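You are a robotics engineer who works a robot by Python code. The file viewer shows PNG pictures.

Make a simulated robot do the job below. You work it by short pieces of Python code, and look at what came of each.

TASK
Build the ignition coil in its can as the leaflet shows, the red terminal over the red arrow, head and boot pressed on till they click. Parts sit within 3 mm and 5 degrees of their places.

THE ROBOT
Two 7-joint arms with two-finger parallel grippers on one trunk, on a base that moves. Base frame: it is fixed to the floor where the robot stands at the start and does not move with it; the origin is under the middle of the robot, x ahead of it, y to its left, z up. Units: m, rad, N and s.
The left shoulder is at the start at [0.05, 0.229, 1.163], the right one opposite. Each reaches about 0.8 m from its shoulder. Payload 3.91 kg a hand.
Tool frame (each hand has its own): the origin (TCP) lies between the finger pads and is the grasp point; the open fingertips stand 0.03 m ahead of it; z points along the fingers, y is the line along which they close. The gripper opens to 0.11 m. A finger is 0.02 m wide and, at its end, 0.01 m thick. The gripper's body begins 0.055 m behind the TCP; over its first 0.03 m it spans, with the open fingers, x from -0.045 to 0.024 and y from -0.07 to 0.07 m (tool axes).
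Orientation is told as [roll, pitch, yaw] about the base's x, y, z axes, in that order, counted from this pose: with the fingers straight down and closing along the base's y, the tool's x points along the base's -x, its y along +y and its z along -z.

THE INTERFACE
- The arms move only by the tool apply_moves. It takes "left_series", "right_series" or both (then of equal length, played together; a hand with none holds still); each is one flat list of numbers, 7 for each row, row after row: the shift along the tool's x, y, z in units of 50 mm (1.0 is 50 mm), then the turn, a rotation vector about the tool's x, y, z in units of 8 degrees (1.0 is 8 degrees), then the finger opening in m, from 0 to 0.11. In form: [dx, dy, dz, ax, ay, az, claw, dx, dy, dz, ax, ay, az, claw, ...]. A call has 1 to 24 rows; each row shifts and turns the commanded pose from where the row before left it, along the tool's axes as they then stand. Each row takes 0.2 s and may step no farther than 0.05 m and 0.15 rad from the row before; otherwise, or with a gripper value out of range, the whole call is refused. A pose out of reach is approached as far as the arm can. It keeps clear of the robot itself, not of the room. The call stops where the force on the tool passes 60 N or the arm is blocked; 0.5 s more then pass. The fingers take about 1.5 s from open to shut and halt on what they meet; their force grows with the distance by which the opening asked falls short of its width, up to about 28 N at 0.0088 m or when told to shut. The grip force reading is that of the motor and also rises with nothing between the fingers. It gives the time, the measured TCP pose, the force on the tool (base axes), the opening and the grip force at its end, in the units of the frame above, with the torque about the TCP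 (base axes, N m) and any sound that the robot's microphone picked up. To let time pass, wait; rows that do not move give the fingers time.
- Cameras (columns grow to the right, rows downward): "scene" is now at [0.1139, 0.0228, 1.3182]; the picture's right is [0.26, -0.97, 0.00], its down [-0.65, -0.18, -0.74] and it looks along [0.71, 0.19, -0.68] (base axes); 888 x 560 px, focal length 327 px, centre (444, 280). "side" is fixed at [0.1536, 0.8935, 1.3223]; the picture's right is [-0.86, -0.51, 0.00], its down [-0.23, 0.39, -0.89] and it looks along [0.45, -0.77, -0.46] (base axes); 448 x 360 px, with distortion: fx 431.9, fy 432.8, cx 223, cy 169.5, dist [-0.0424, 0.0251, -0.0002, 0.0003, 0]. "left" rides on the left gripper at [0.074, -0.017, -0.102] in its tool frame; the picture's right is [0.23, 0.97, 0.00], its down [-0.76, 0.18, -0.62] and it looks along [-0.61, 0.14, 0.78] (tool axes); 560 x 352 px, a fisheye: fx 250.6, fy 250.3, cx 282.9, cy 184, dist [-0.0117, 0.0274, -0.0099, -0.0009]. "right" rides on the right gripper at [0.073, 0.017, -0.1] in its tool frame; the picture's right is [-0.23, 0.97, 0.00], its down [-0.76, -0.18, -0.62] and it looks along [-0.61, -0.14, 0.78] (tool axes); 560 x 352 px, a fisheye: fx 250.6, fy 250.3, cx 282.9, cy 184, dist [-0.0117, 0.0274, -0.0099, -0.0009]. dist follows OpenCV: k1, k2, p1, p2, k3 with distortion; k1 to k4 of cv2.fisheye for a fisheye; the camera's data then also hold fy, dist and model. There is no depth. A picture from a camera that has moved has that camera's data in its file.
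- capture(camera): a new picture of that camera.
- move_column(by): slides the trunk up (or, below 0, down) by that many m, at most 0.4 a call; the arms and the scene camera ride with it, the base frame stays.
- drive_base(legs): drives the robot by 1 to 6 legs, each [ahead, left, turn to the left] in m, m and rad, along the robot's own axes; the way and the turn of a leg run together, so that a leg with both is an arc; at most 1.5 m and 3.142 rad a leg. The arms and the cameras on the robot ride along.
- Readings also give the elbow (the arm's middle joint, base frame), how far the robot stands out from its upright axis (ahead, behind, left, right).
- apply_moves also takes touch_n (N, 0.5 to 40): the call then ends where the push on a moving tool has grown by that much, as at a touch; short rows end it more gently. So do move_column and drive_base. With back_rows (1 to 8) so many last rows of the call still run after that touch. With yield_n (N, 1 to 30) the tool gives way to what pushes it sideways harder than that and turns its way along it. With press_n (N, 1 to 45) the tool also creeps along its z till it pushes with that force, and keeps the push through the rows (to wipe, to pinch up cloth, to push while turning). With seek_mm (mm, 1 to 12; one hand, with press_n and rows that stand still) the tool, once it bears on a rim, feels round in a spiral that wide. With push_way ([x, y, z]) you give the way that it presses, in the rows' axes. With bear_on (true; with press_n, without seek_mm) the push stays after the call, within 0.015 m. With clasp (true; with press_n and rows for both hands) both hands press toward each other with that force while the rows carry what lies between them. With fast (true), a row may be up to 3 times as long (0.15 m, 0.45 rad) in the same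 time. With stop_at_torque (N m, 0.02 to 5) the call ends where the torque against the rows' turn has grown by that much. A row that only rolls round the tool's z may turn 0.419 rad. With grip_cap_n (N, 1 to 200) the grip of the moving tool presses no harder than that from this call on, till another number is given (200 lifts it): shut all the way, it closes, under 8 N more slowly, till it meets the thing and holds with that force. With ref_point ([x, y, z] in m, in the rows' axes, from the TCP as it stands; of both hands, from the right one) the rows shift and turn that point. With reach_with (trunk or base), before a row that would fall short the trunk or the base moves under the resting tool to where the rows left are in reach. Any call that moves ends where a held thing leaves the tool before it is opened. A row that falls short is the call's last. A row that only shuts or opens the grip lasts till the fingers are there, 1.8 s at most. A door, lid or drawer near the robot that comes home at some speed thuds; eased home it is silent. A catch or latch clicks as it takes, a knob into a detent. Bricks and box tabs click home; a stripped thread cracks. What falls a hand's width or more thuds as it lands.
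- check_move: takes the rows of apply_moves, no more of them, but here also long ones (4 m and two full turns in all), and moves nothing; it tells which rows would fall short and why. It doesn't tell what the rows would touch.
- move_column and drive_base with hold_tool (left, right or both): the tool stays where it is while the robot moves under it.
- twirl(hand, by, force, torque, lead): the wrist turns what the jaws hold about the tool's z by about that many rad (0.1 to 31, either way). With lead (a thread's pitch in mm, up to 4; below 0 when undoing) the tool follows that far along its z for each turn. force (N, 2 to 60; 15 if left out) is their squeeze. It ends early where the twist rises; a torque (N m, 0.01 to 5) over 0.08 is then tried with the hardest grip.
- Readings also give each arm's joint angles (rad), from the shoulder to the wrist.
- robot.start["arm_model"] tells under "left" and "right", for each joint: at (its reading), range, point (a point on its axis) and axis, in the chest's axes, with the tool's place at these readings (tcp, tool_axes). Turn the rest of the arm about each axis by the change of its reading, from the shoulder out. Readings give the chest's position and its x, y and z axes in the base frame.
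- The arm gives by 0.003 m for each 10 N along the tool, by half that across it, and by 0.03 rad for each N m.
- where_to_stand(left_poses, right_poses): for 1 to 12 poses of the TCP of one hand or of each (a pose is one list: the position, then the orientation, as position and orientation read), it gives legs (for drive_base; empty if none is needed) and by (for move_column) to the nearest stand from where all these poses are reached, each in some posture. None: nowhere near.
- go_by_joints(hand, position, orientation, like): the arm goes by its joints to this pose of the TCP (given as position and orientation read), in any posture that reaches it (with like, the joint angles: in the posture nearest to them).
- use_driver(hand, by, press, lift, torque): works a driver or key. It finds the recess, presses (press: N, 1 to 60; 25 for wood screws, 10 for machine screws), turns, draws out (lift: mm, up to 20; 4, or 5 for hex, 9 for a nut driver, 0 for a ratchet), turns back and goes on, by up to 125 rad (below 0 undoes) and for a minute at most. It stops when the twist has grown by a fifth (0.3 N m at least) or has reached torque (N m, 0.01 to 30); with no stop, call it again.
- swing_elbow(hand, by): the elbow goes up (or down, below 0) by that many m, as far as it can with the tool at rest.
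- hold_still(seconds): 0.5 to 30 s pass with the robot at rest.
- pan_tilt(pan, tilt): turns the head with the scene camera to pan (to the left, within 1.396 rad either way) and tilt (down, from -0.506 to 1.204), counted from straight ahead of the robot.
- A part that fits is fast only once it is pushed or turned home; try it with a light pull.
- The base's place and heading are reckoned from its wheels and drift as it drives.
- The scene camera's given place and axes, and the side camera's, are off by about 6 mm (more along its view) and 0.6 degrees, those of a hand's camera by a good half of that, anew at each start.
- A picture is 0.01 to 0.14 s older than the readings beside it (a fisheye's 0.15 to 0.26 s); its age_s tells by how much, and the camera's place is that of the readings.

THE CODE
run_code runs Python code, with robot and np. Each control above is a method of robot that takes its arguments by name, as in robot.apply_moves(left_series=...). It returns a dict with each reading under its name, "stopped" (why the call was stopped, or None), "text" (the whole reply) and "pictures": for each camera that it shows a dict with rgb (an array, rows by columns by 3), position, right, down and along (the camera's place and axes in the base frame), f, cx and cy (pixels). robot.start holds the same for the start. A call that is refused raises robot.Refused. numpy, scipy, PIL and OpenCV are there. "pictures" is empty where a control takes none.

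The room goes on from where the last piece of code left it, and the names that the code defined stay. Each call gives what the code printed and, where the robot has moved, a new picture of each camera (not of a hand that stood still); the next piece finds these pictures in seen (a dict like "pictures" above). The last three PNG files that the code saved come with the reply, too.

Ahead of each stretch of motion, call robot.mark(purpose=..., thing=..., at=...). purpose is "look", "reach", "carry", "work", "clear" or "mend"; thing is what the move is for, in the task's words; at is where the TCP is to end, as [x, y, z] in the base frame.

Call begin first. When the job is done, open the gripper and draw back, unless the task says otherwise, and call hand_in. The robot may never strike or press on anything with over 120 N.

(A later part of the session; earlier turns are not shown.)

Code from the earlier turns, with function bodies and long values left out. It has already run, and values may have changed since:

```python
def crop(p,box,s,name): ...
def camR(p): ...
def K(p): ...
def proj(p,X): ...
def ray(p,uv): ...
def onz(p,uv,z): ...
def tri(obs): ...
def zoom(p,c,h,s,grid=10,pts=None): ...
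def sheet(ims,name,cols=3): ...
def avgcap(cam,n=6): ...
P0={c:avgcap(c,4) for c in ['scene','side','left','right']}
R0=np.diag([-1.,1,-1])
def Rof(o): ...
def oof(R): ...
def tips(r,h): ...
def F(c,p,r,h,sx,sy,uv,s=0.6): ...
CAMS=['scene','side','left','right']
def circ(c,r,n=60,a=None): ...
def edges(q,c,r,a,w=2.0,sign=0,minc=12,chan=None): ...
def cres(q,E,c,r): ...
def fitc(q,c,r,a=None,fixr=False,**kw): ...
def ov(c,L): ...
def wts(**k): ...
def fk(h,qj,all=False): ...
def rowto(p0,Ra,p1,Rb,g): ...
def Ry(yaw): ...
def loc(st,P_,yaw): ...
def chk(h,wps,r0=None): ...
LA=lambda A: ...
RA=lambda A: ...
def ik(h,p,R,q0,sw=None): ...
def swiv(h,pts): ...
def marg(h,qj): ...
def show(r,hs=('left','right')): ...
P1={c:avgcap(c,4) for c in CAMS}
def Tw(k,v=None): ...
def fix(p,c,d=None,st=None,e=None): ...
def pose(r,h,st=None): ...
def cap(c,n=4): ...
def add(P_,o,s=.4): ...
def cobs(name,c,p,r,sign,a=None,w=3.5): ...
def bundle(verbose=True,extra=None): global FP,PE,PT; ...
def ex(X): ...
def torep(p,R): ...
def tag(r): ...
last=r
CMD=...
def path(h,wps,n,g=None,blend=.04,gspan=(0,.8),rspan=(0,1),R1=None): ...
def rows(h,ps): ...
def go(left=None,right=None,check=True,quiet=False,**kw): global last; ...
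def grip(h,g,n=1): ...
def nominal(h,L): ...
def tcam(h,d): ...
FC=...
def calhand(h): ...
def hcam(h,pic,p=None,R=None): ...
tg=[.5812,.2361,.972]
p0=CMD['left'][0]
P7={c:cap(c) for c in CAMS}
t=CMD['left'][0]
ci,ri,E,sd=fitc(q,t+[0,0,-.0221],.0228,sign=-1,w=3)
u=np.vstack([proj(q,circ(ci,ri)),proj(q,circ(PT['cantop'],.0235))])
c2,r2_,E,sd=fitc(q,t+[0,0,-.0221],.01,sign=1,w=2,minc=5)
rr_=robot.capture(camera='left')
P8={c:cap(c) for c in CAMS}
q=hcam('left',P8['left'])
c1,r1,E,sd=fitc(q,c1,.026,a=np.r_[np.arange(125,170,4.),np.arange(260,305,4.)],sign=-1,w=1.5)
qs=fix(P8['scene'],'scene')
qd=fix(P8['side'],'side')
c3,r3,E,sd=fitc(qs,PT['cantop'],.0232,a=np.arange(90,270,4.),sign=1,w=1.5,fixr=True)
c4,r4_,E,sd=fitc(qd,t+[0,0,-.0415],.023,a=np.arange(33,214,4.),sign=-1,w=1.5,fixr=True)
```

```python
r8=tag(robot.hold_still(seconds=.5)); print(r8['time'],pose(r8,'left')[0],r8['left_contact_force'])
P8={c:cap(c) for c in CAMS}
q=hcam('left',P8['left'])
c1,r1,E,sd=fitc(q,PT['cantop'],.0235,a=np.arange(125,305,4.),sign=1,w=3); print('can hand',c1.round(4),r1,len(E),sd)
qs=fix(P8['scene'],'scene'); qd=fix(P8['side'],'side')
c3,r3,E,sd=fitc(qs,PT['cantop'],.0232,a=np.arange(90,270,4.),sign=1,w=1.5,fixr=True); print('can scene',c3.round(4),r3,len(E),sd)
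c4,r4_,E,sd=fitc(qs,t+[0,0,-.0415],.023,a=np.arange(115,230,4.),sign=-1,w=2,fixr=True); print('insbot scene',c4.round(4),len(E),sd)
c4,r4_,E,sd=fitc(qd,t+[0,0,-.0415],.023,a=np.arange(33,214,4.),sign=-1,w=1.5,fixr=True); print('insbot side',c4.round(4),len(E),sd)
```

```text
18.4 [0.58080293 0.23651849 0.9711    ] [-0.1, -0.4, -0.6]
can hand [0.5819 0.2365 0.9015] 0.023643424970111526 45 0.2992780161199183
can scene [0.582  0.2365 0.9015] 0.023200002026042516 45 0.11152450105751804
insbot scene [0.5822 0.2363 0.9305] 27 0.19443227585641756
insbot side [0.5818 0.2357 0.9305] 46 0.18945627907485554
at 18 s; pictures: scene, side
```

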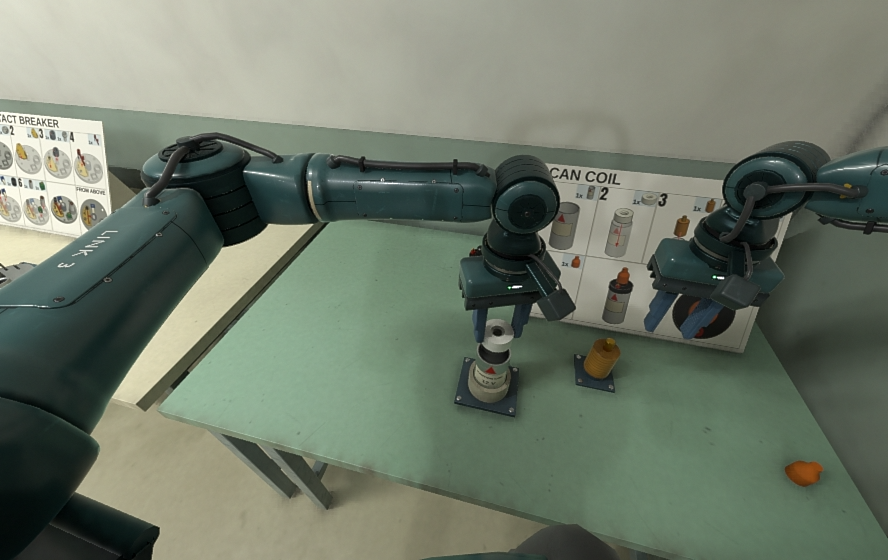

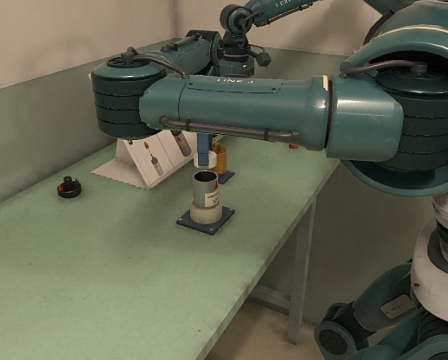

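```python
tg=[.5812,.2362,.9335]
robot.mark(purpose='carry',thing='insulator',at=torep(tg,R0)[0].round(4).tolist())
def still(ps,n=2): return ps+[ps[-1]]*n
go(left=still(path('left',[tg],9)),touch_n=4);
P9={c:cap(c) for c in ['left','side','scene']}
q=hcam('left',P9['left'])
sheet([zoom(q,(285,135),66,4,10,proj(q,circ(PT['cantop'],.0235))),zoom(P9['side'],(205,175),33,8,10),zoom(P9['scene'],(495,350),33,8,10)],'a.png',3)
```

```text
left world [0.5822 0.2364 0.9326] [ 0.11  0.   24.84] cmd [0.5812 0.2362 0.9335]
t 20.9 stopped None
  left_position [0.5791, 0.2319, 0.9326]
  left_orientation [0.002, 0.0, 0.433]
  left_contact_force [-0.3, 0.7, -0.3]
  left_mean force [0.16, 0.1, -0.55]
  left_wrist_torque [-0.03, 0.01, -0.04]
  left_gripper_width 0.0438
  left_grip_force 14.9
  left_joint angles [1.506, 0.37, -1.616, 1.716, 1.501, -1.513, 1.782]
  left_elbow [0.4933, 0.5181, 1.1422]
  left joints allow a turn about the tool's z of [4.712, -1.222]
  trunk travel left (down, up) [-0.383, 0.12]
  robot x, y, heading [0.1471, 0.1945, -0.0]
  stands out [0.537, 0.295, 0.377, 0.469]
  chest position [0.147, 0.1956, 1.1631]
  head pan, tilt [0.264, 0.742]
  stand 1
at 21 s; pictures: scene, left, side, a.png
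```

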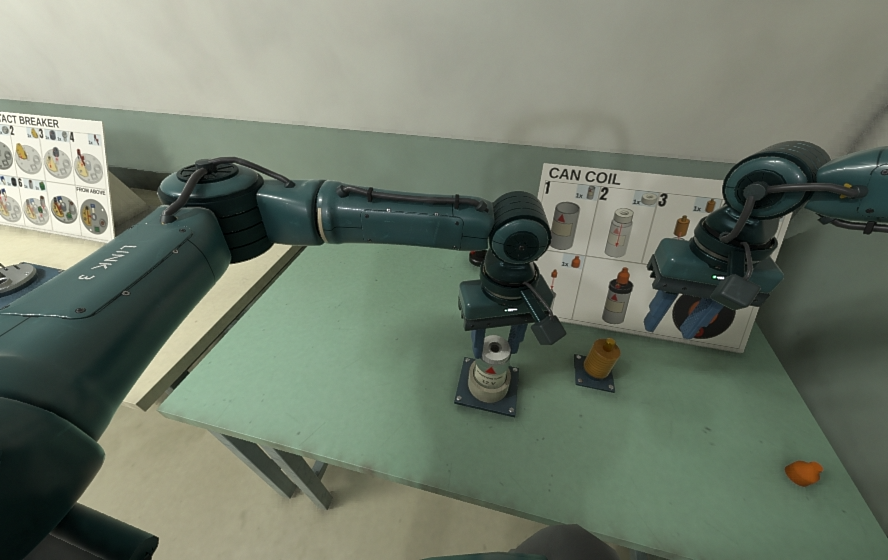

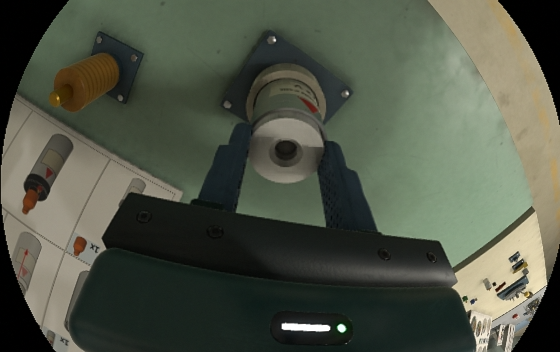

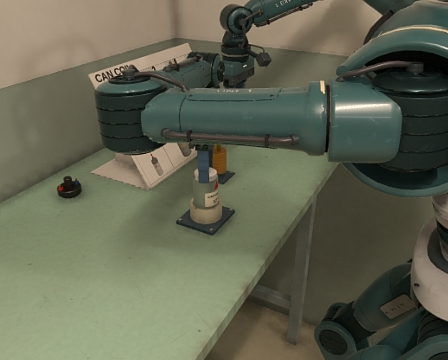

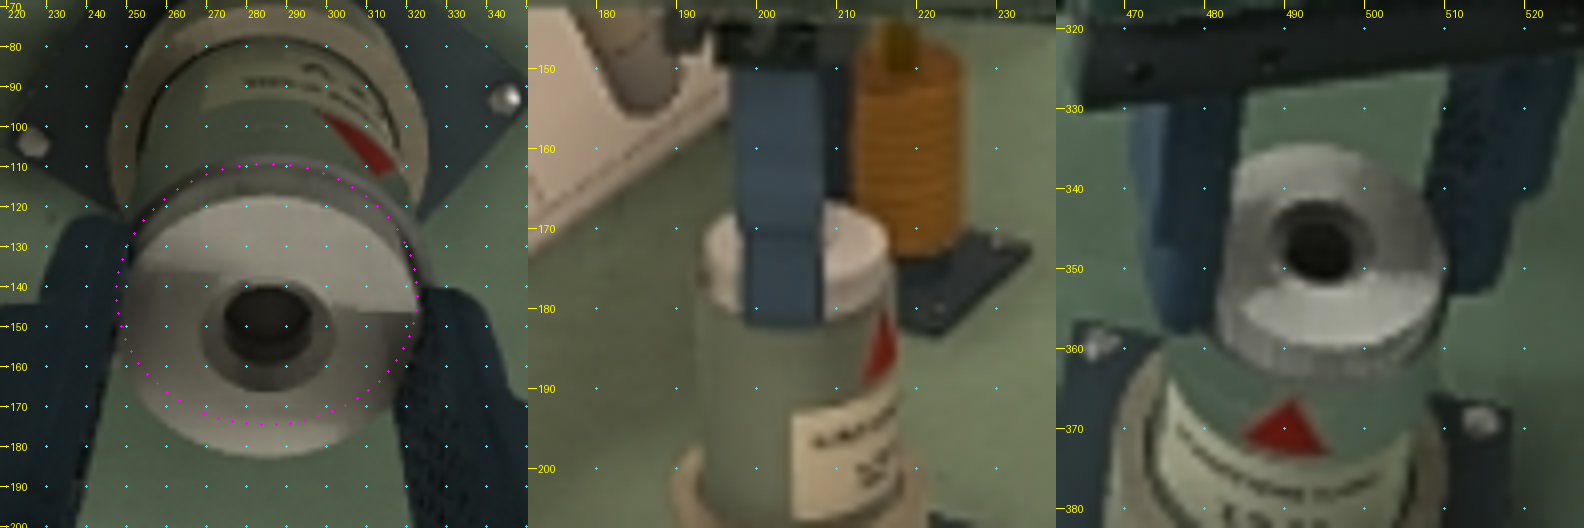

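```python
FC['right']+=[(.0361,1,1,(310.2,133.4)),(.0361,1,-1,(251,145.3)),(.0361,-1,-1,(259.4,169.5))]; calhand('right')
q=hcam('right',P8['right'])
ch=[.7,-.7,0]
cw,rw,E,sd=fitc(q,[.6575,.0598,.873],.021,a=np.arange(-50,100,4.),sign=-1,chan=ch,w=3,minc=4); print('w top',cw.round(4),rw,len(E),sd)
cp,rp,E,sd=fitc(q,onz(q,(340.2,120.8),.892),.0063,sign=-1,chan=[.8,.6,0],w=2,minc=4); print('pin top',cp.round(4),rp,len(E),sd)
cb,rb,E,sd=fitc(q,[.6575,.0598,.815],.021,a=np.arange(130,280,4.),sign=-1,chan=ch,w=3,minc=4); print('w bot',cb.round(4),rb,len(E),sd)
robot.mark(purpose='clear',thing='insulator',at=torep([.641,.283,.99],R0)[0].round(4).tolist())
r=go(left=grip('left',.056),quiet=True); print(r['text'])
p0=CMD['left'][0]
go(left=still(path('left',[[p0[0],p0[1],.975],[.641,.283,.99]],8,blend=.035),1),right=still(path('right',[[.6575,.0598,.945]],8,g=.032),1));
P10={c:cap(c) for c in CAMS}
q=hcam('left',P10['left']); qr=hcam('right',P10['right'])
sheet([zoom(q,proj(q,PT['cantop'])[0],50,8,10),zoom(qr,(285,125),50,8,10)],'a.png',3)
```

```text
right [-0.1 -2.4 -8.3 -1.1 -2.2 -0.9] [-0.   0.6  0.1  0.2 -0.2  0.1  0.   0.2 -0.7 -0.5  0.2 -0.5  0.4  0. ]
w top [0.6587 0.0583 0.873 ] 0.02075932608732359 38 0.12446653811363223
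pin top [0.6589 0.0586 0.892 ] 0.006959788385893204 60 0.5302665367881793
w bot [0.6597 0.0588 0.815 ] 0.020754581730892296 21 0.1662757321176323
left world [0.5821 0.2364 0.9325] [ 0.11  0.   24.84] cmd [0.5812 0.2362 0.9335]
time: 21.8
left_position: [0.579, 0.2319, 0.9325]
left_orientation: [0.002, 0.0, 0.433]
left_contact_force: [0.3, -0.3, -0.7]
left_mean force: [-0.03, -0.07, -0.12]
left_wrist_torque: [0.02, 0.0, 0.02]
left_gripper_width: 0.0558
left_grip_force: 0.0
left_joint angles: [1.506, 0.37, -1.616, 1.716, 1.501, -1.513, 1.782]
left_elbow: [0.4933, 0.5181, 1.1422]
right_position: [0.6371, 0.006, 0.989]
right_orientation: [0.0, 0.001, 0.003]
right_contact_force: [-0.4, -0.5, -0.1]
right_mean force: [-0.03, -0.13, -0.14]
right_wrist_torque: [0.01, 0.01, 0.03]
right_gripper_width: 0.0361
right_grip_force: 0.1
right_joint angles: [2.039, 0.618, -2.176, 1.66, -1.203, 1.239, -2.279]
right_elbow: [0.4406, -0.1995, 1.2723]
left joints allow a turn about the tool's z of: [4.712, -1.222]
trunk travel left (down, up): [-0.383, 0.12]
robot x, y, heading: [0.1471, 0.1945, -0.0]
stands out: [0.537, 0.295, 0.377, 0.469]
chest position: [0.1469, 0.1956, 1.1632]
chest axes: [[1.0, 0.0003, 0.0], [-0.0003, 1.0, 0.0], [0.0, 0.0, 1.0]]
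head pan, tilt: [0.264, 0.742]
left world [0.6407 0.2837 0.9907] [ 0.11  0.   24.84] cmd [0.641 0.283 0.99 ]
right world [0.658  0.0606 0.945 ] [-0.06  0.11  0.26] cmd [0.6575 0.0598 0.945 ]
t 23.8 stopped None
  left_position [0.6376, 0.2791, 0.9907]
  left_orientation [0.002, 0.0, 0.433]
  left_contact_force [-0.7, -0.5, 0.8]
  left_wrist_torque [-0.01, -0.01, 0.01]
  left_gripper_width 0.0558
  left_grip_force 0.1
  left_joint angles [1.597, 0.438, -1.553, 1.548, 1.593, -1.602, 1.545]
  left_elbow [0.486, 0.5369, 1.1692]
  right_position [0.6548, 0.056, 0.945]
  right_orientation [-0.001, 0.002, 0.004]
  right_contact_force [-0.1, -0.1, 0.0]
  right_wrist_torque [-0.02, 0.01, -0.02]
  right_gripper_width 0.0333
  right_grip_force 0.1
  right_joint angles [1.904, 0.454, -2.157, 1.534, -1.227, 1.169, -2.224]
  right_elbow [0.4722, -0.1535, 1.2457]
  left joints allow a turn about the tool's z of [4.538, -1.396]
  right joints allow a turn about the tool's z of [5.411, -0.698]
  trunk travel left (down, up) [-0.383, 0.12]
  robot x, y, heading [0.1471, 0.1945, -0.0]
  stands out [0.555, 0.295, 0.402, 0.423]
  chest position [0.1469, 0.1956, 1.1638]
  head pan, tilt [0.264, 0.742]
  stand 1
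at 24 s; pictures: scene, right, left, side, a.png
```

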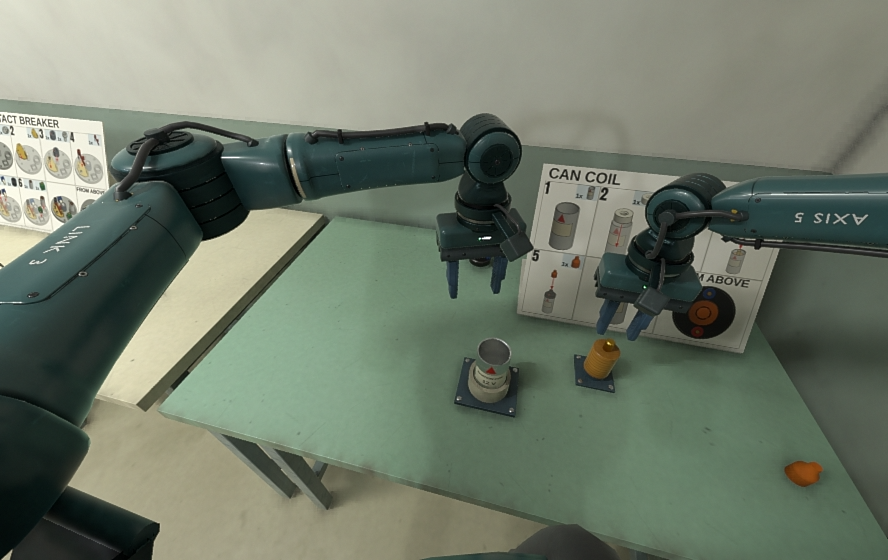

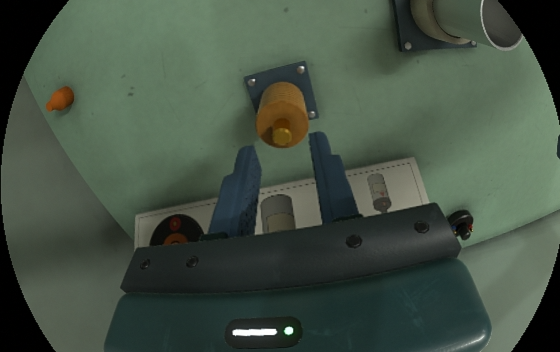

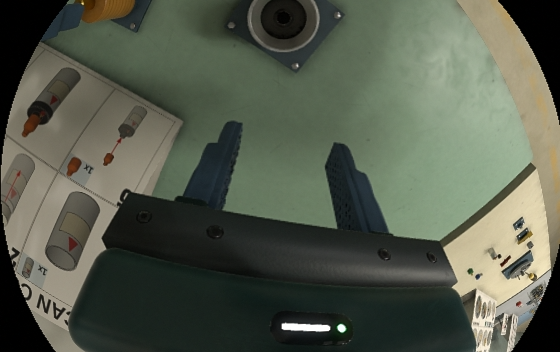

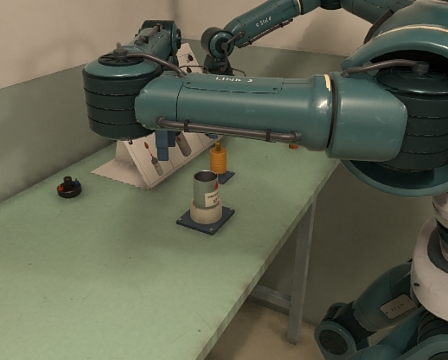

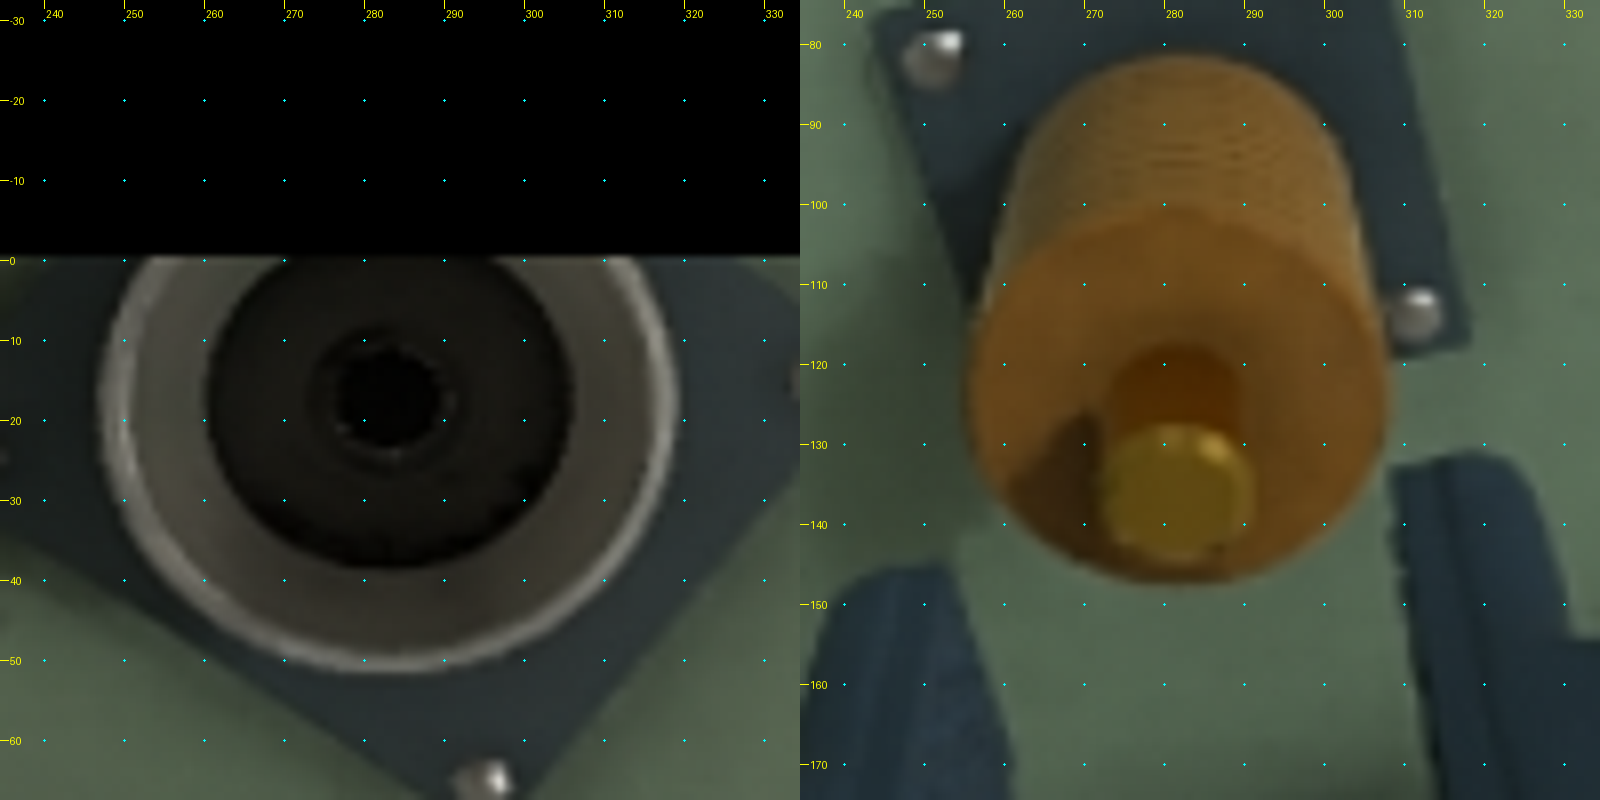

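```python
for z in(.822,.826,.83):
    c_,r_,E,sd=fitc(q,[.5819,.2365,z],.0233,a=np.arange(-90,165,4.),sign=1,w=2,minc=4); print('ins',c_.round(4),round(r_,5),len(E),round(sd,2))
c_,r_,E,sd=fitc(q,PT['cantop'],.026,a=np.arange(-70,145,4.),sign=-1,w=2,minc=4); print('can outer',c_.round(4),round(r_,5),len(E),round(sd,2))
cw,rw,E,sd=fitc(qr,[.6575,.0598,.873],.021,a=np.arange(-100,80,4.),sign=-1,chan=ch,w=3,minc=4); print('w top',cw.round(4),rw,len(E),sd)
cb,rb,E,sd=fitc(qr,[.6575,.0598,.815],.021,a=np.arange(90,250,4.),sign=-1,chan=ch,w=3,minc=4); print('w bot',cb.round(4),rb,len(E),sd)
print([onz(qr,(281.8,136),z).round(4) for z in(.889,.891,.893)])
ql=hcam('left',P9['left'],np.array([.5812,.2362,.9335]),Ry(24.9))
wc=[.658,.0594]
L=[([*wc,.873],.0208),([*wc,.813],.0208),([*wc,.893],.0068)]
ims=[]
for qq,h in [(ql,40),(qr,40),(fix(P0['side'],'side'),20),(fix(P1['scene'],'scene'),26)]:
    u=np.vstack([proj(qq,circ(p_,r_,40)) for p_,r_ in L]); ims.append(zoom(qq,u.mean(0),h,320//h,10,u))
sheet(ims,'a.png',2)
crop(P10['left'],(0,50,190,290),5,'b.png'); crop(P9['left'],(0,95,190,290),5,'c.png')
```

```text
ins [0.5837 0.2357 0.822 ] 0.02324 64 0.12
ins [0.5836 0.2357 0.826 ] 0.0229 64 0.12
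ins [0.5836 0.2357 0.83  ] 0.02256 64 0.12
can outer [0.5835 0.2358 0.9015] 0.02585 54 0.13
w top [0.6579 0.0582 0.873 ] 0.02068224672653023 45 0.14650619853068114
w bot [0.6593 0.058  0.815 ] 0.021001796447811496 33 0.1293608609773118
[array([0.6593, 0.0581, 0.889 ]), array([0.6583, 0.0584, 0.891 ]), array([0.6573, 0.0586, 0.893 ])]
at 24 s; pictures: a.png, b.png, c.png
```

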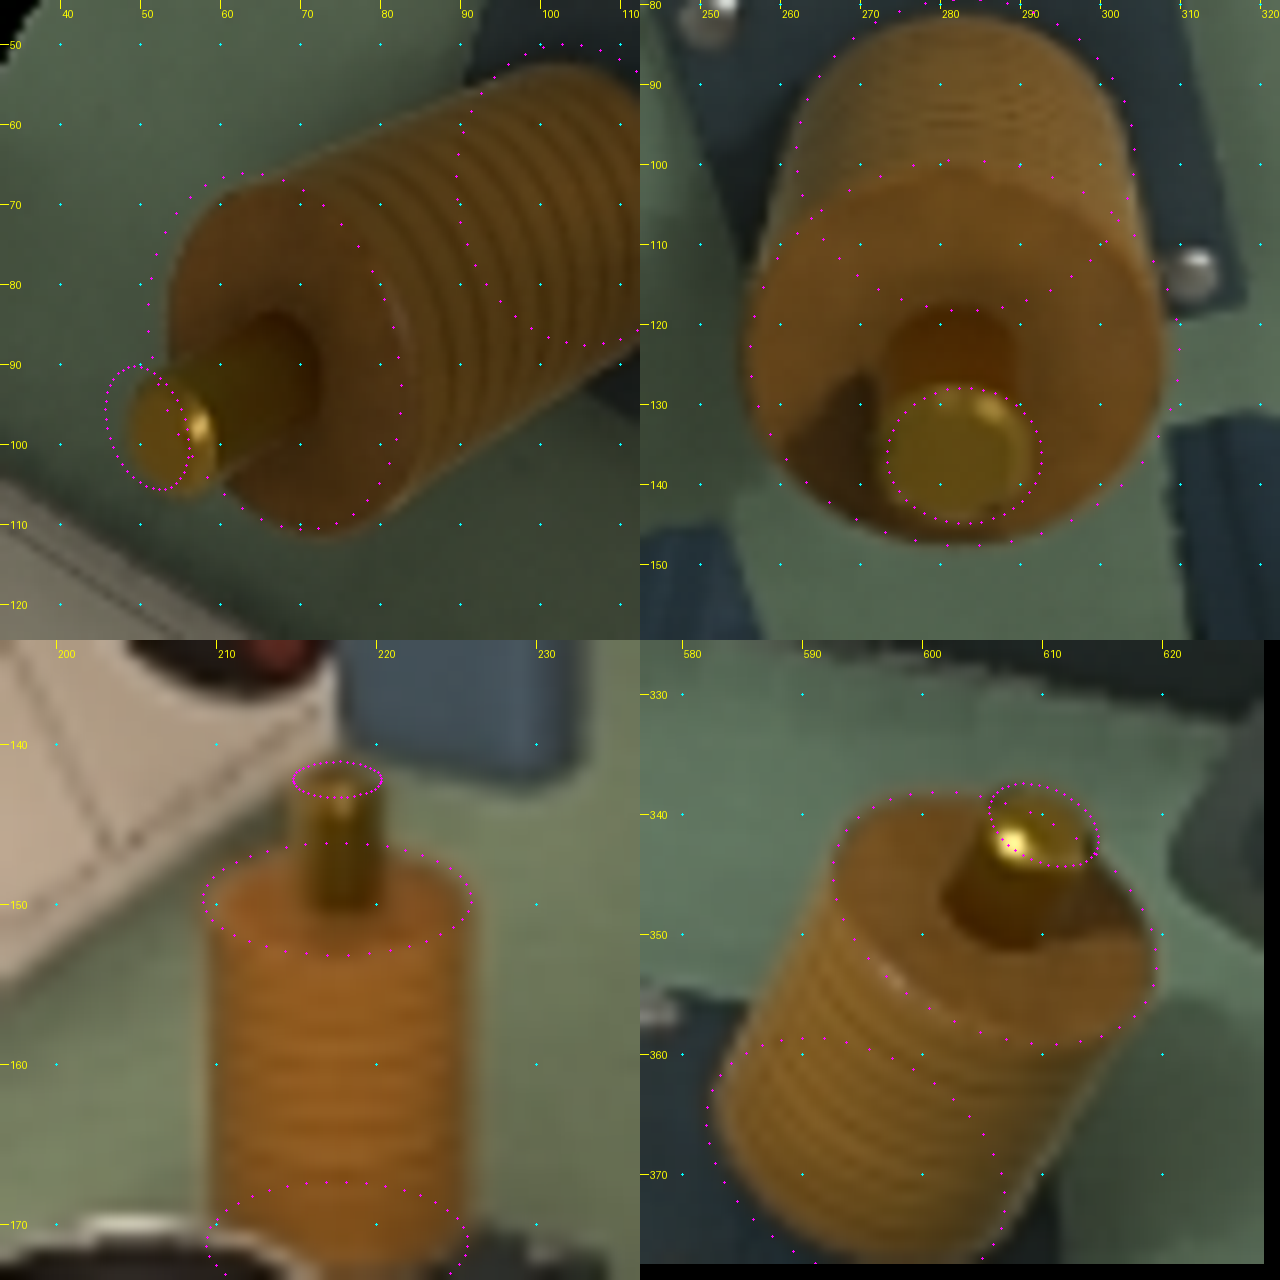

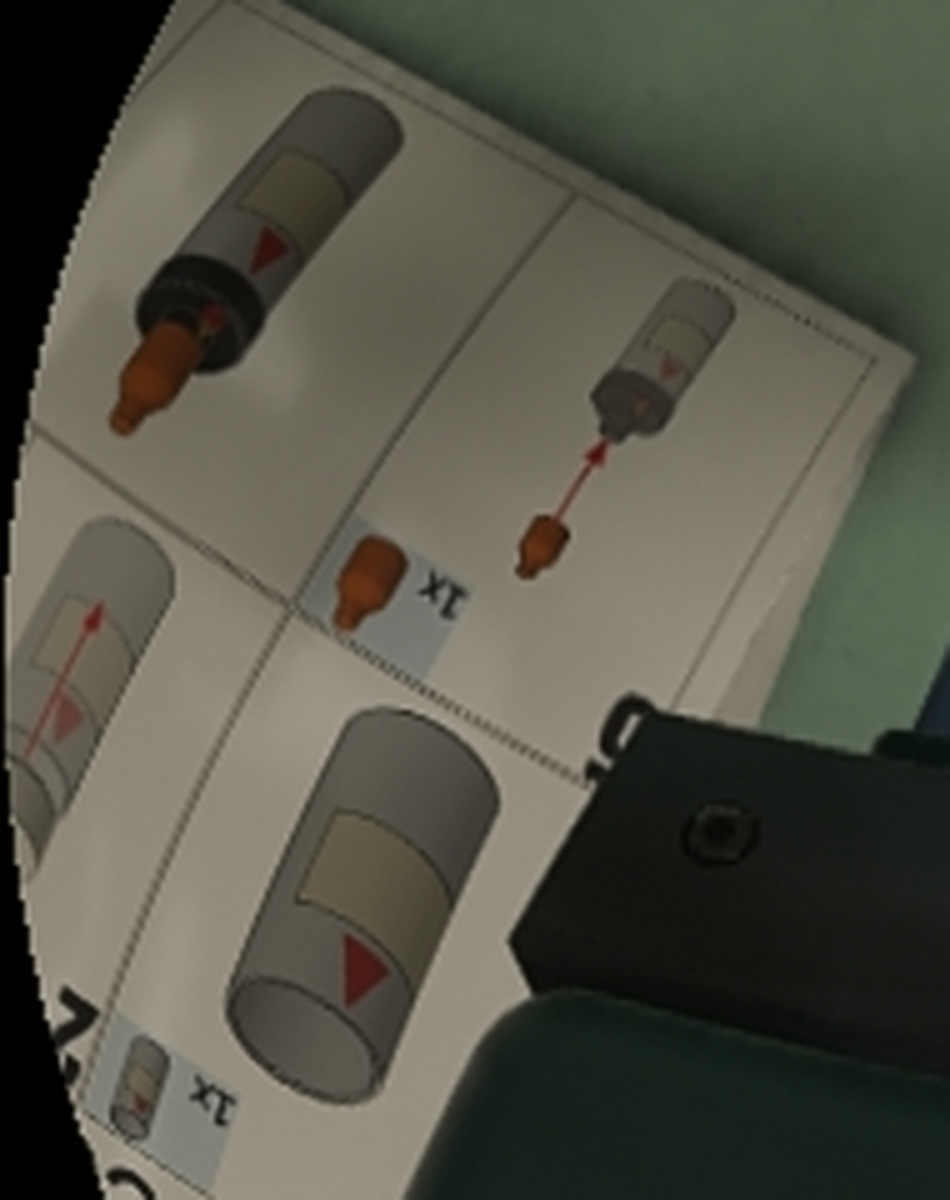

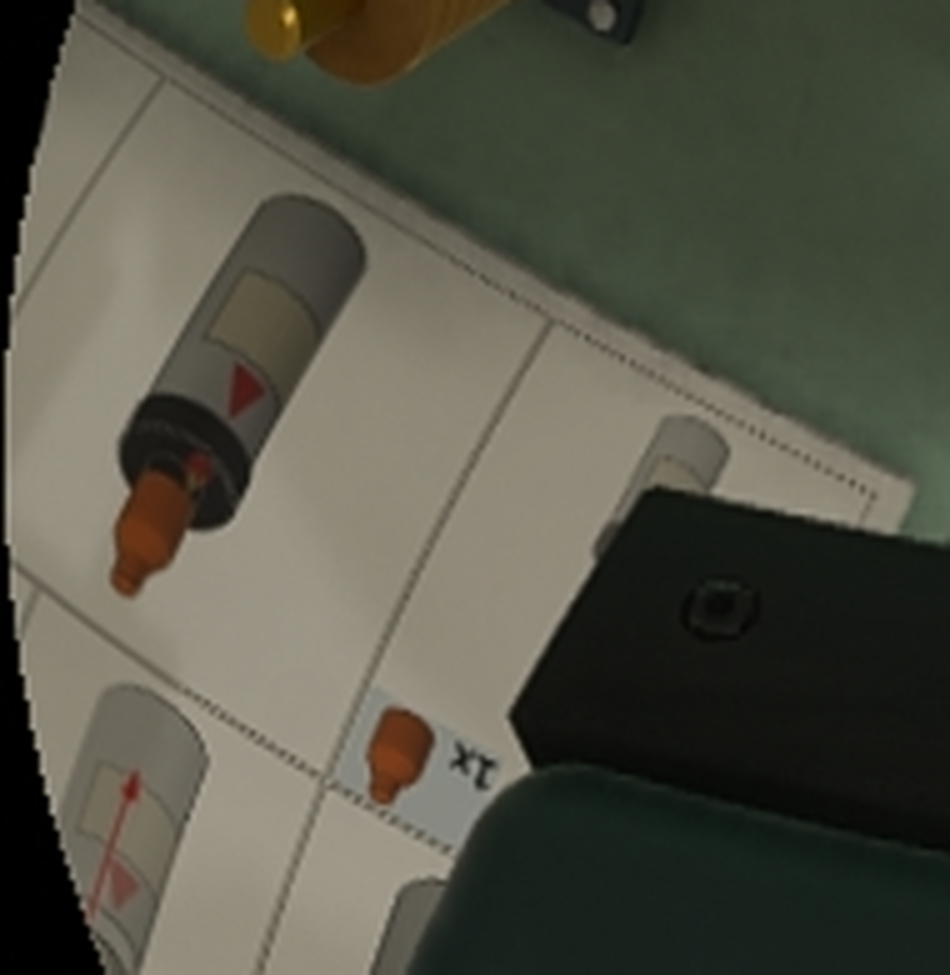

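```python
tg=[.6582,.0584,.9060]
robot.mark(purpose='reach',thing='winding',at=torep(tg,R0)[0].round(4).tolist())
r=go(right=still(path('right',[tg],6,g=.028),1),touch_n=5,quiet=True); print(r['stopped'],r['right_contact_force'])
P11={c:cap(c) for c in ['right']}; qr=hcam('right',P11['right'])
cw,rw,E,sd=fitc(qr,[tg[0],tg[1],.8725],.0207,a=np.arange(-60,45,3.),sign=-1,chan=ch,w=3,minc=4,fixr=True); print('w top',cw.round(4),rw,len(E),sd)
ok=r['stopped'] is None and np.linalg.norm(cw[:2]-tg[:2])<.0015 and len(E)>20
if ok: go(right=grip('right',0.0))
sheet([zoom(qr,(285,140),60,7,10,proj(qr,circ(cw,rw)))],'a.png',3)
```

```text
right world [0.6585 0.0604 0.906 ] [-0.06  0.11  0.15] cmd [0.6582 0.0584 0.906 ]
None [-0.7, 0.3, 0.1]
w top [0.6581 0.058  0.8725] 0.020699999687120024 29 0.2627986523055105
right world [0.6585 0.0601 0.9059] [-0.11  0.11  0.15] cmd [0.6582 0.0584 0.906 ]
t 26.7 stopped None
  right_position [0.6553, 0.0555, 0.9059]
  right_orientation [-0.002, 0.002, 0.002]
  right_contact_force [-1.1, -1.6, -0.3]
  right_mean force [0.08, -0.29, 0.14]
  right_wrist_torque [-0.03, 0.0, -0.01]
  right_gripper_width 0.0135
  right_grip_force 28.1
  right_joint angles [1.829, 0.44, -2.18, 1.513, -1.278, 1.107, -2.213]
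  right_elbow [0.4794, -0.1505, 1.225]
  right joints allow a turn about the tool's z of [5.236, -0.698]
  trunk travel left (down, up) [-0.383, 0.12]
  robot x, y, heading [0.1471, 0.1945, -0.0]
  stands out [0.555, 0.295, 0.402, 0.42]
  chest position [0.1469, 0.1955, 1.1638]
  head pan, tilt [0.264, 0.742]
  stand 1
at 27 s; pictures: scene, right, side, a.png
```

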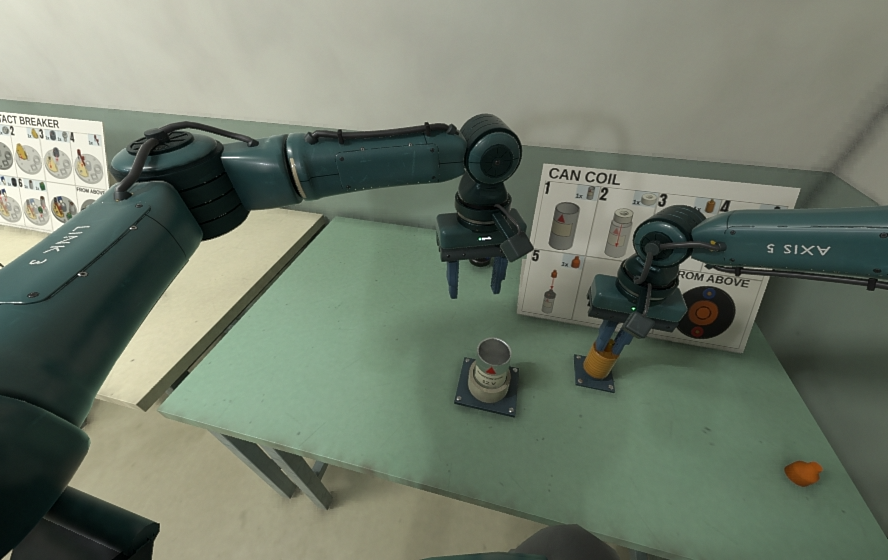

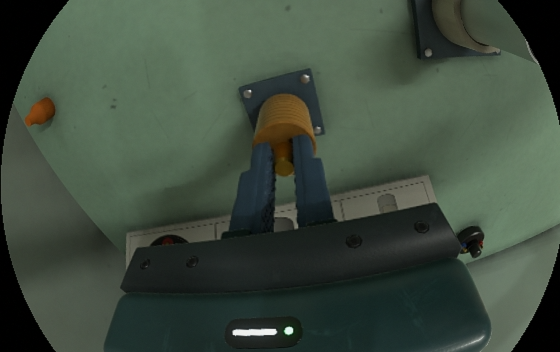

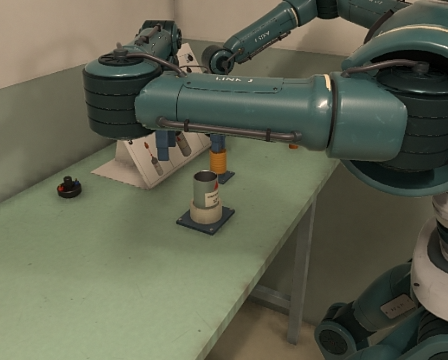

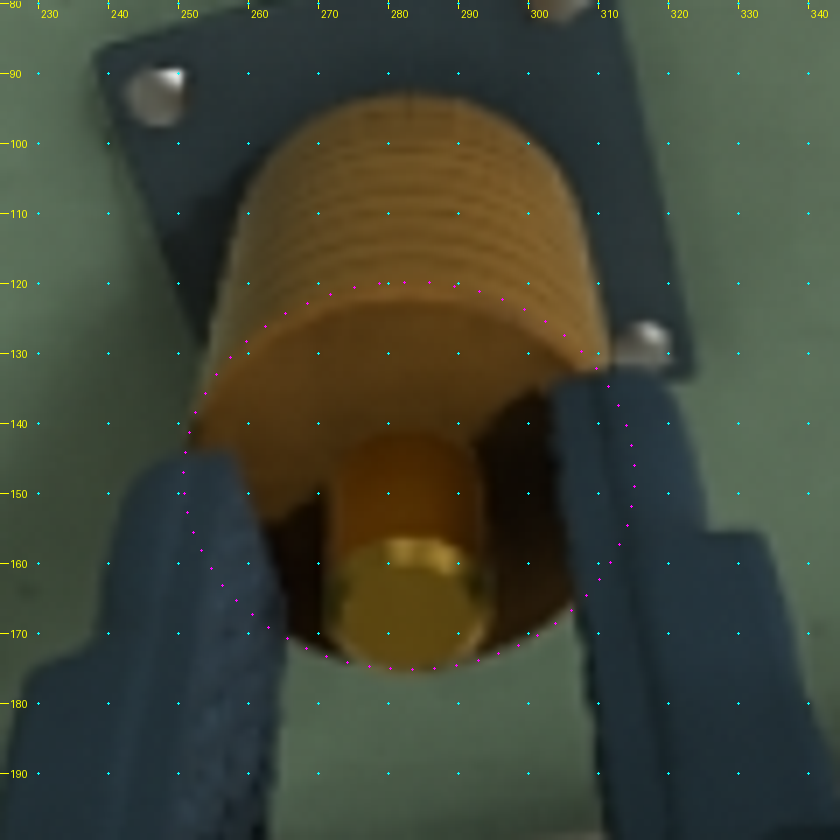

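```python
P12={c:cap(c) for c in ['right']}
tg=[.5817,.2355,1.022]
robot.mark(purpose='carry',thing='winding',at=torep(tg,R0)[0].round(4).tolist())
p0=CMD['right'][0]
go(right=still(path('right',[[p0[0],p0[1],1.035],tg],17,blend=.085)),left=still(path('left',[[.659,.598,.97]],17,R1=Ry(-74),g=.05)));
P13={c:cap(c) for c in CAMS}
qr=hcam('right',P13['right'])
sheet([zoom(qr,(285,110),66,4,10,proj(qr,circ(PT['cantop'],.0235))),zoom(P13['side'],(205,160),33,8,10),zoom(P13['scene'],(497,330),44,6,10)],'a.png',3)
```

```text
left world [0.6575 0.5981 0.9713] [-2.300e-01  6.000e-02 -7.399e+01] cmd [0.659 0.598 0.97 ]
right world [0.5804 0.237  1.0226] [-0.06  0.17  0.15] cmd [0.5817 0.2355 1.022 ]
t 30.8 stopped None
  left_position [0.6546, 0.5935, 0.9713]
  left_orientation [-0.004, 0.001, -1.292]
  left_contact_force [-0.3, -0.9, 0.3]
  left_mean force [0.2, 0.04, 0.17]
  left_wrist_torque [0.01, 0.01, 0.0]
  left_gripper_width 0.0497
  left_grip_force 0.0
  left_joint angles [1.564, 1.051, -1.571, 1.424, 1.571, -1.567, -0.92]
  left_elbow [0.3679, 0.6881, 1.1619]
  right_position [0.5773, 0.2325, 1.0226]
  right_orientation [-0.001, 0.003, 0.002]
  right_contact_force [0.2, -0.3, -5.4]
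  right_mean force [-0.32, -0.14, -4.53]
  right_wrist_torque [-0.02, 0.01, 0.03]
  right_gripper_width 0.0135
  right_grip_force 28.0
  right_joint angles [2.044, 0.077, -1.988, 1.538, -1.056, 1.253, -1.869]
  right_elbow [0.4783, -0.0367, 1.2978]
  left joints allow a turn about the tool's z of [2.094, -3.84]
  right joints allow a turn about the tool's z of [5.411, -1.222]
  trunk travel left (down, up) [-0.383, 0.12]
  robot x, y, heading [0.1471, 0.1945, -0.0]
  stands out [0.568, 0.295, 0.546, 0.296]
  chest position [0.1472, 0.1956, 1.1637]
  head pan, tilt [0.264, 0.742]
  stand 1
at 31 s; pictures: scene, right, left, side, a.png
```

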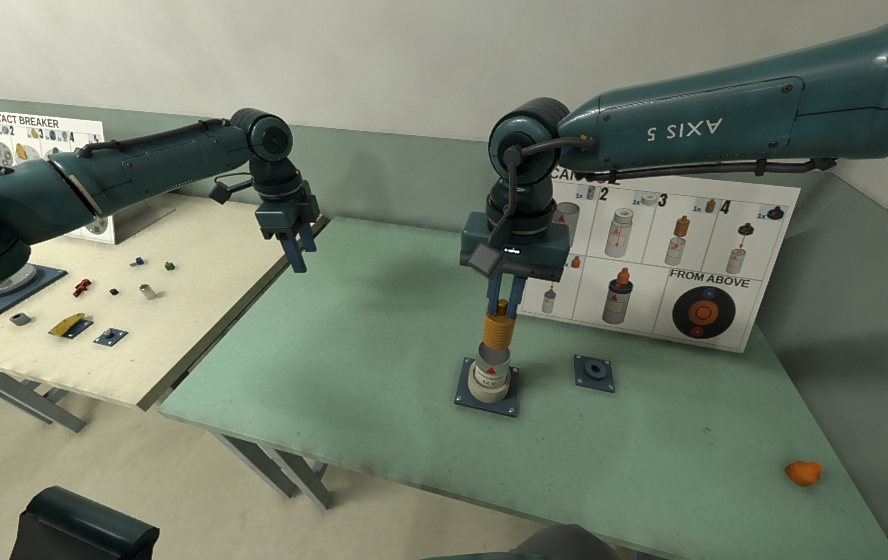

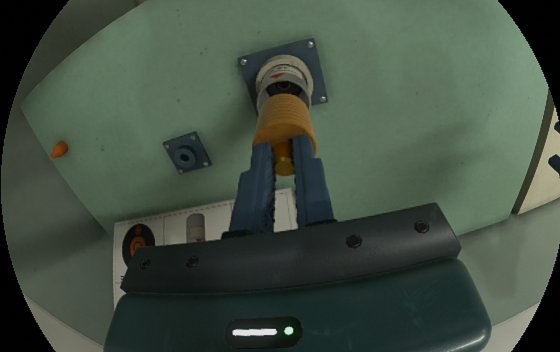

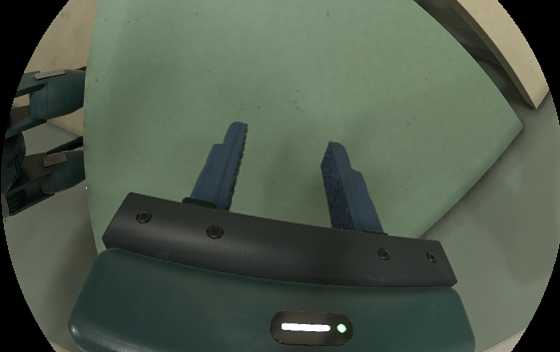

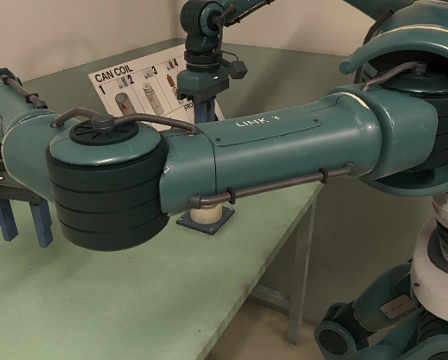

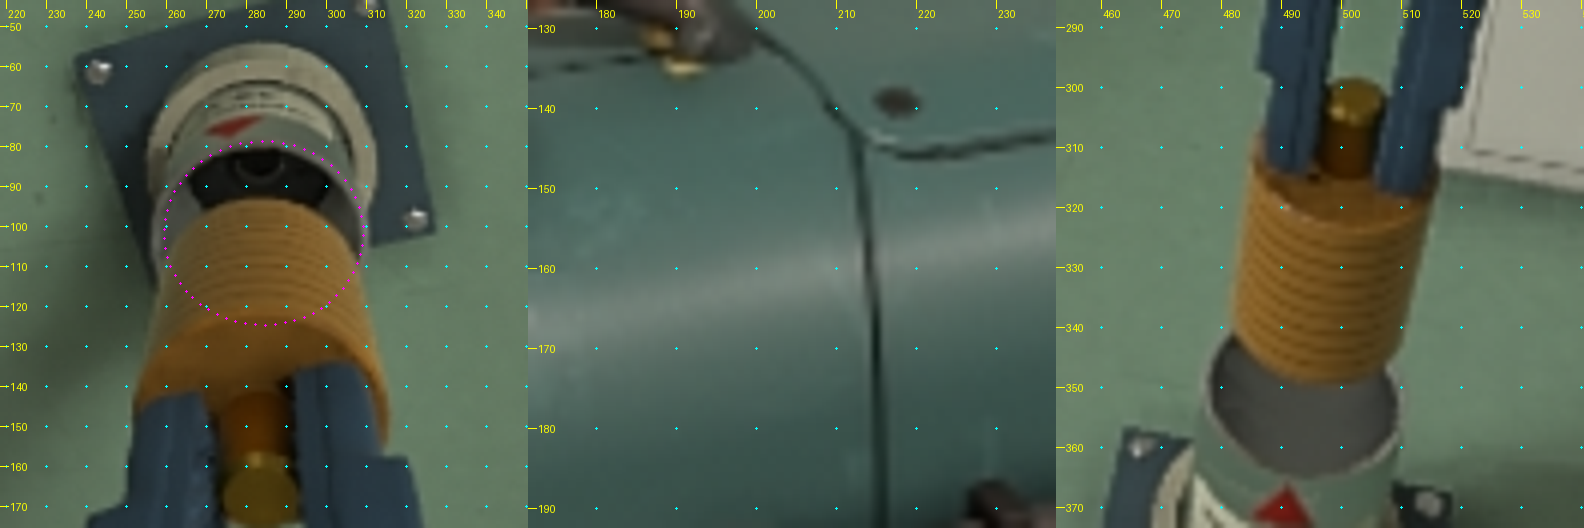

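```python
t=CMD['right'][0]
c1,r1,E,sd=fitc(qr,PT['cantop'],.0235,a=np.arange(105,235,4.),sign=1,w=3,fixr=True); print('can hand',c1.round(4),r1,len(E),sd)
c1,r1,E,sd=fitc(qr,[*c1[:2],.826],.01,sign=1,w=2,minc=2); print('ins hole',c1.round(4),r1,len(E),sd, onz(qr,(282.6,83),.823))
for z in(.815,.817):
    cb,rb,E,sd=fitc(qr,t+[0,0,z-.906],.0207,a=np.arange(105,235,4.),sign=-1,chan=ch,w=3,minc=4,fixr=True); print('w bot',cb.round(4),rb,len(E),sd)
    q12=hcam('right',P12['right'],np.array([.6582,.0584,.9060]),CMD['right'][1])
    cb,rb,E,sd=fitc(q12,[.6582,.0584,z],.0207,a=np.arange(105,235,4.),sign=-1,chan=ch,w=3,minc=4,fixr=True); print('w bot in stand',cb.round(4),rb,len(E),sd)
    qs=fix(P13['scene'],'scene')
    cb,rb,E,sd=fitc(qs,t+[0,0,z-.906],.0207,a=np.arange(105,255,4.),sign=-1,chan=ch,w=3,minc=4,fixr=True); print('w bot scene',cb.round(4),rb,len(E),sd)
    cb,rb,E,sd=fitc(fix(P1['scene'],'scene'),[.6582,.0594,z],.0207,a=np.arange(85,235,4.),sign=-1,chan=ch,w=3,minc=4,fixr=True); print('w bot scene stand',cb.round(4),rb,len(E),sd)
c3,r3,E,sd=fitc(qs,PT['cantop'],.0232,a=np.arange(90,270,4.),sign=1,w=1.5,fixr=True,minc=5); print('can scene',c3.round(4),r3,len(E),sd)
for n,uv in [('scrFR',(243,61.3)),('scrBL',(322.2,98.5))]: print(n,(onz(qr,uv,.8092)-PT[n]).round(4))
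crop(P13['scene'],(600,180,800,355),6,'a.png')
```

```text
can hand [0.5828 0.2349 0.9015] 0.023500002086372512 33 0.19528387156437366
ins hole [0.5866 0.2342 0.826 ] 0.009874775976867227 35 0.7564576013754157 [0.58341441 0.23402663 0.823     ]
w bot [0.5831 0.2354 0.931 ] 0.02069999988730917 27 0.12395260143816858
w bot in stand [0.6596 0.0584 0.815 ] 0.020700001114426134 28 0.1908962601278273
w bot scene [0.5839 0.2363 0.931 ] 0.020700001017375902 38 0.12802589604107234
w bot scene stand [0.6595 0.0587 0.815 ] 0.0207000001099282 36 0.12834058035467266
w bot [0.5824 0.2355 0.933 ] 0.020699999442250032 25 0.13051362633045172
w bot in stand [0.659  0.0585 0.817 ] 0.02070000062353086 27 0.15569460382304678
w bot scene [0.5825 0.2362 0.933 ] 0.020700000683175512 38 0.11532936197168296
w bot scene stand [0.6581 0.0593 0.817 ] 0.020699999996033603 36 0.13131936535755948
can scene [0.581  0.236  0.9015] 0.02320000157306607 45 0.3338873482338956
scrFR [ 0.0016 -0.0003 -0.    ]
scrBL [ 0.0017 -0.0012 -0.    ]
at 31 s; pictures: a.png
```

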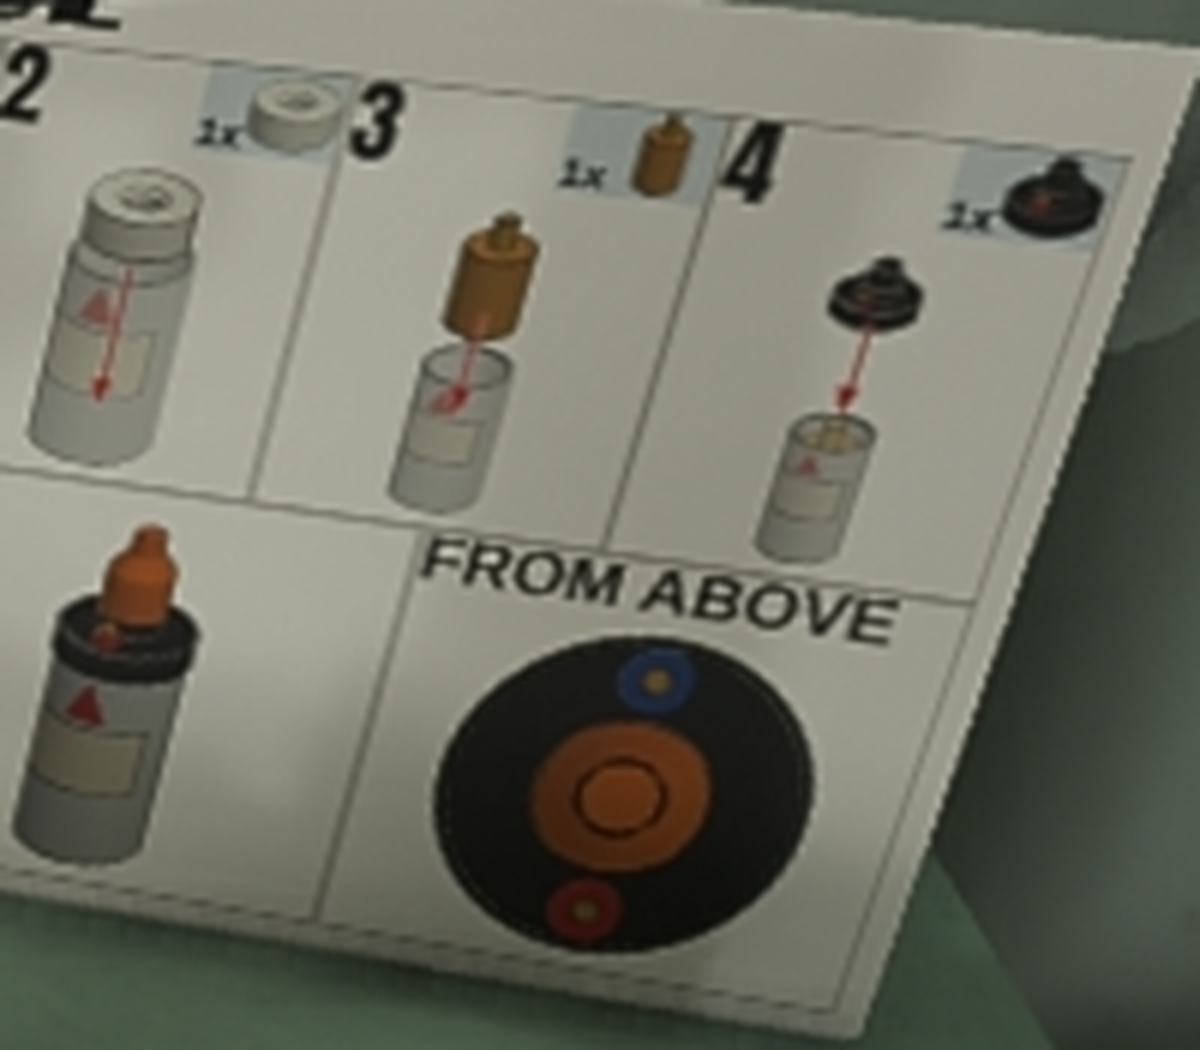

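```python
xy=[.5820,.2349]; R=CMD['right'][1]
robot.mark(purpose='carry',thing='winding',at=torep([*xy,.914],R0)[0].round(4).tolist())
zs=[1.015,1.0,.98,.96,.945,.935,.931,.928,.925,.922,.920,.918,.9165,.915,.9135,.912,.9105,.909]
go(right=[(np.array([*xy,z]),R,0.) for z in zs],touch_n=4);
P14={c:cap(c) for c in ['right','scene']}
qr=hcam('right',P14['right'])
sheet([zoom(qr,(285,140),66,5,10),zoom(P14['scene'],(495,350),33,10,10)],'a.png',3)
```

```text
right world [0.5825 0.2352 0.9229] [-0.06  0.17  0.15] cmd [0.582  0.2349 0.909 ]
t 35.9 stopped stopped in row 12 (right hand): the force on the tool changed by as much as was asked; the commanded pose now lies on the row's line, as far along as the tool got
  right_position [0.5794, 0.2307, 0.9229]
  right_orientation [-0.001, 0.003, 0.002]
  right_contact_force [0.0, -0.6, -2.9]
  right_wrist_torque [0.03, 0.01, -0.01]
  right_gripper_width 0.0135
  right_grip_force 27.8
  right_joint angles [1.885, 0.028, -2.114, 1.536, -1.19, 1.079, -1.82]
  right_elbow [0.4946, -0.0248, 1.2488]
  right joints allow a turn about the tool's z of [5.236, -1.222]
  trunk travel left (down, up) [-0.382, 0.121]
  robot x, y, heading [0.1471, 0.1945, -0.0]
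  stands out [0.568, 0.295, 0.546, 0.295]
  chest position [0.1471, 0.1956, 1.1628]
  head pan, tilt [0.264, 0.742]
  stopped in row 12 (right hand) the force on the tool changed by as much as was asked; the commanded pose now lies on the row's line, as far along as the tool got
  stand 1
at 36 s; pictures: scene, right, side, a.png
```

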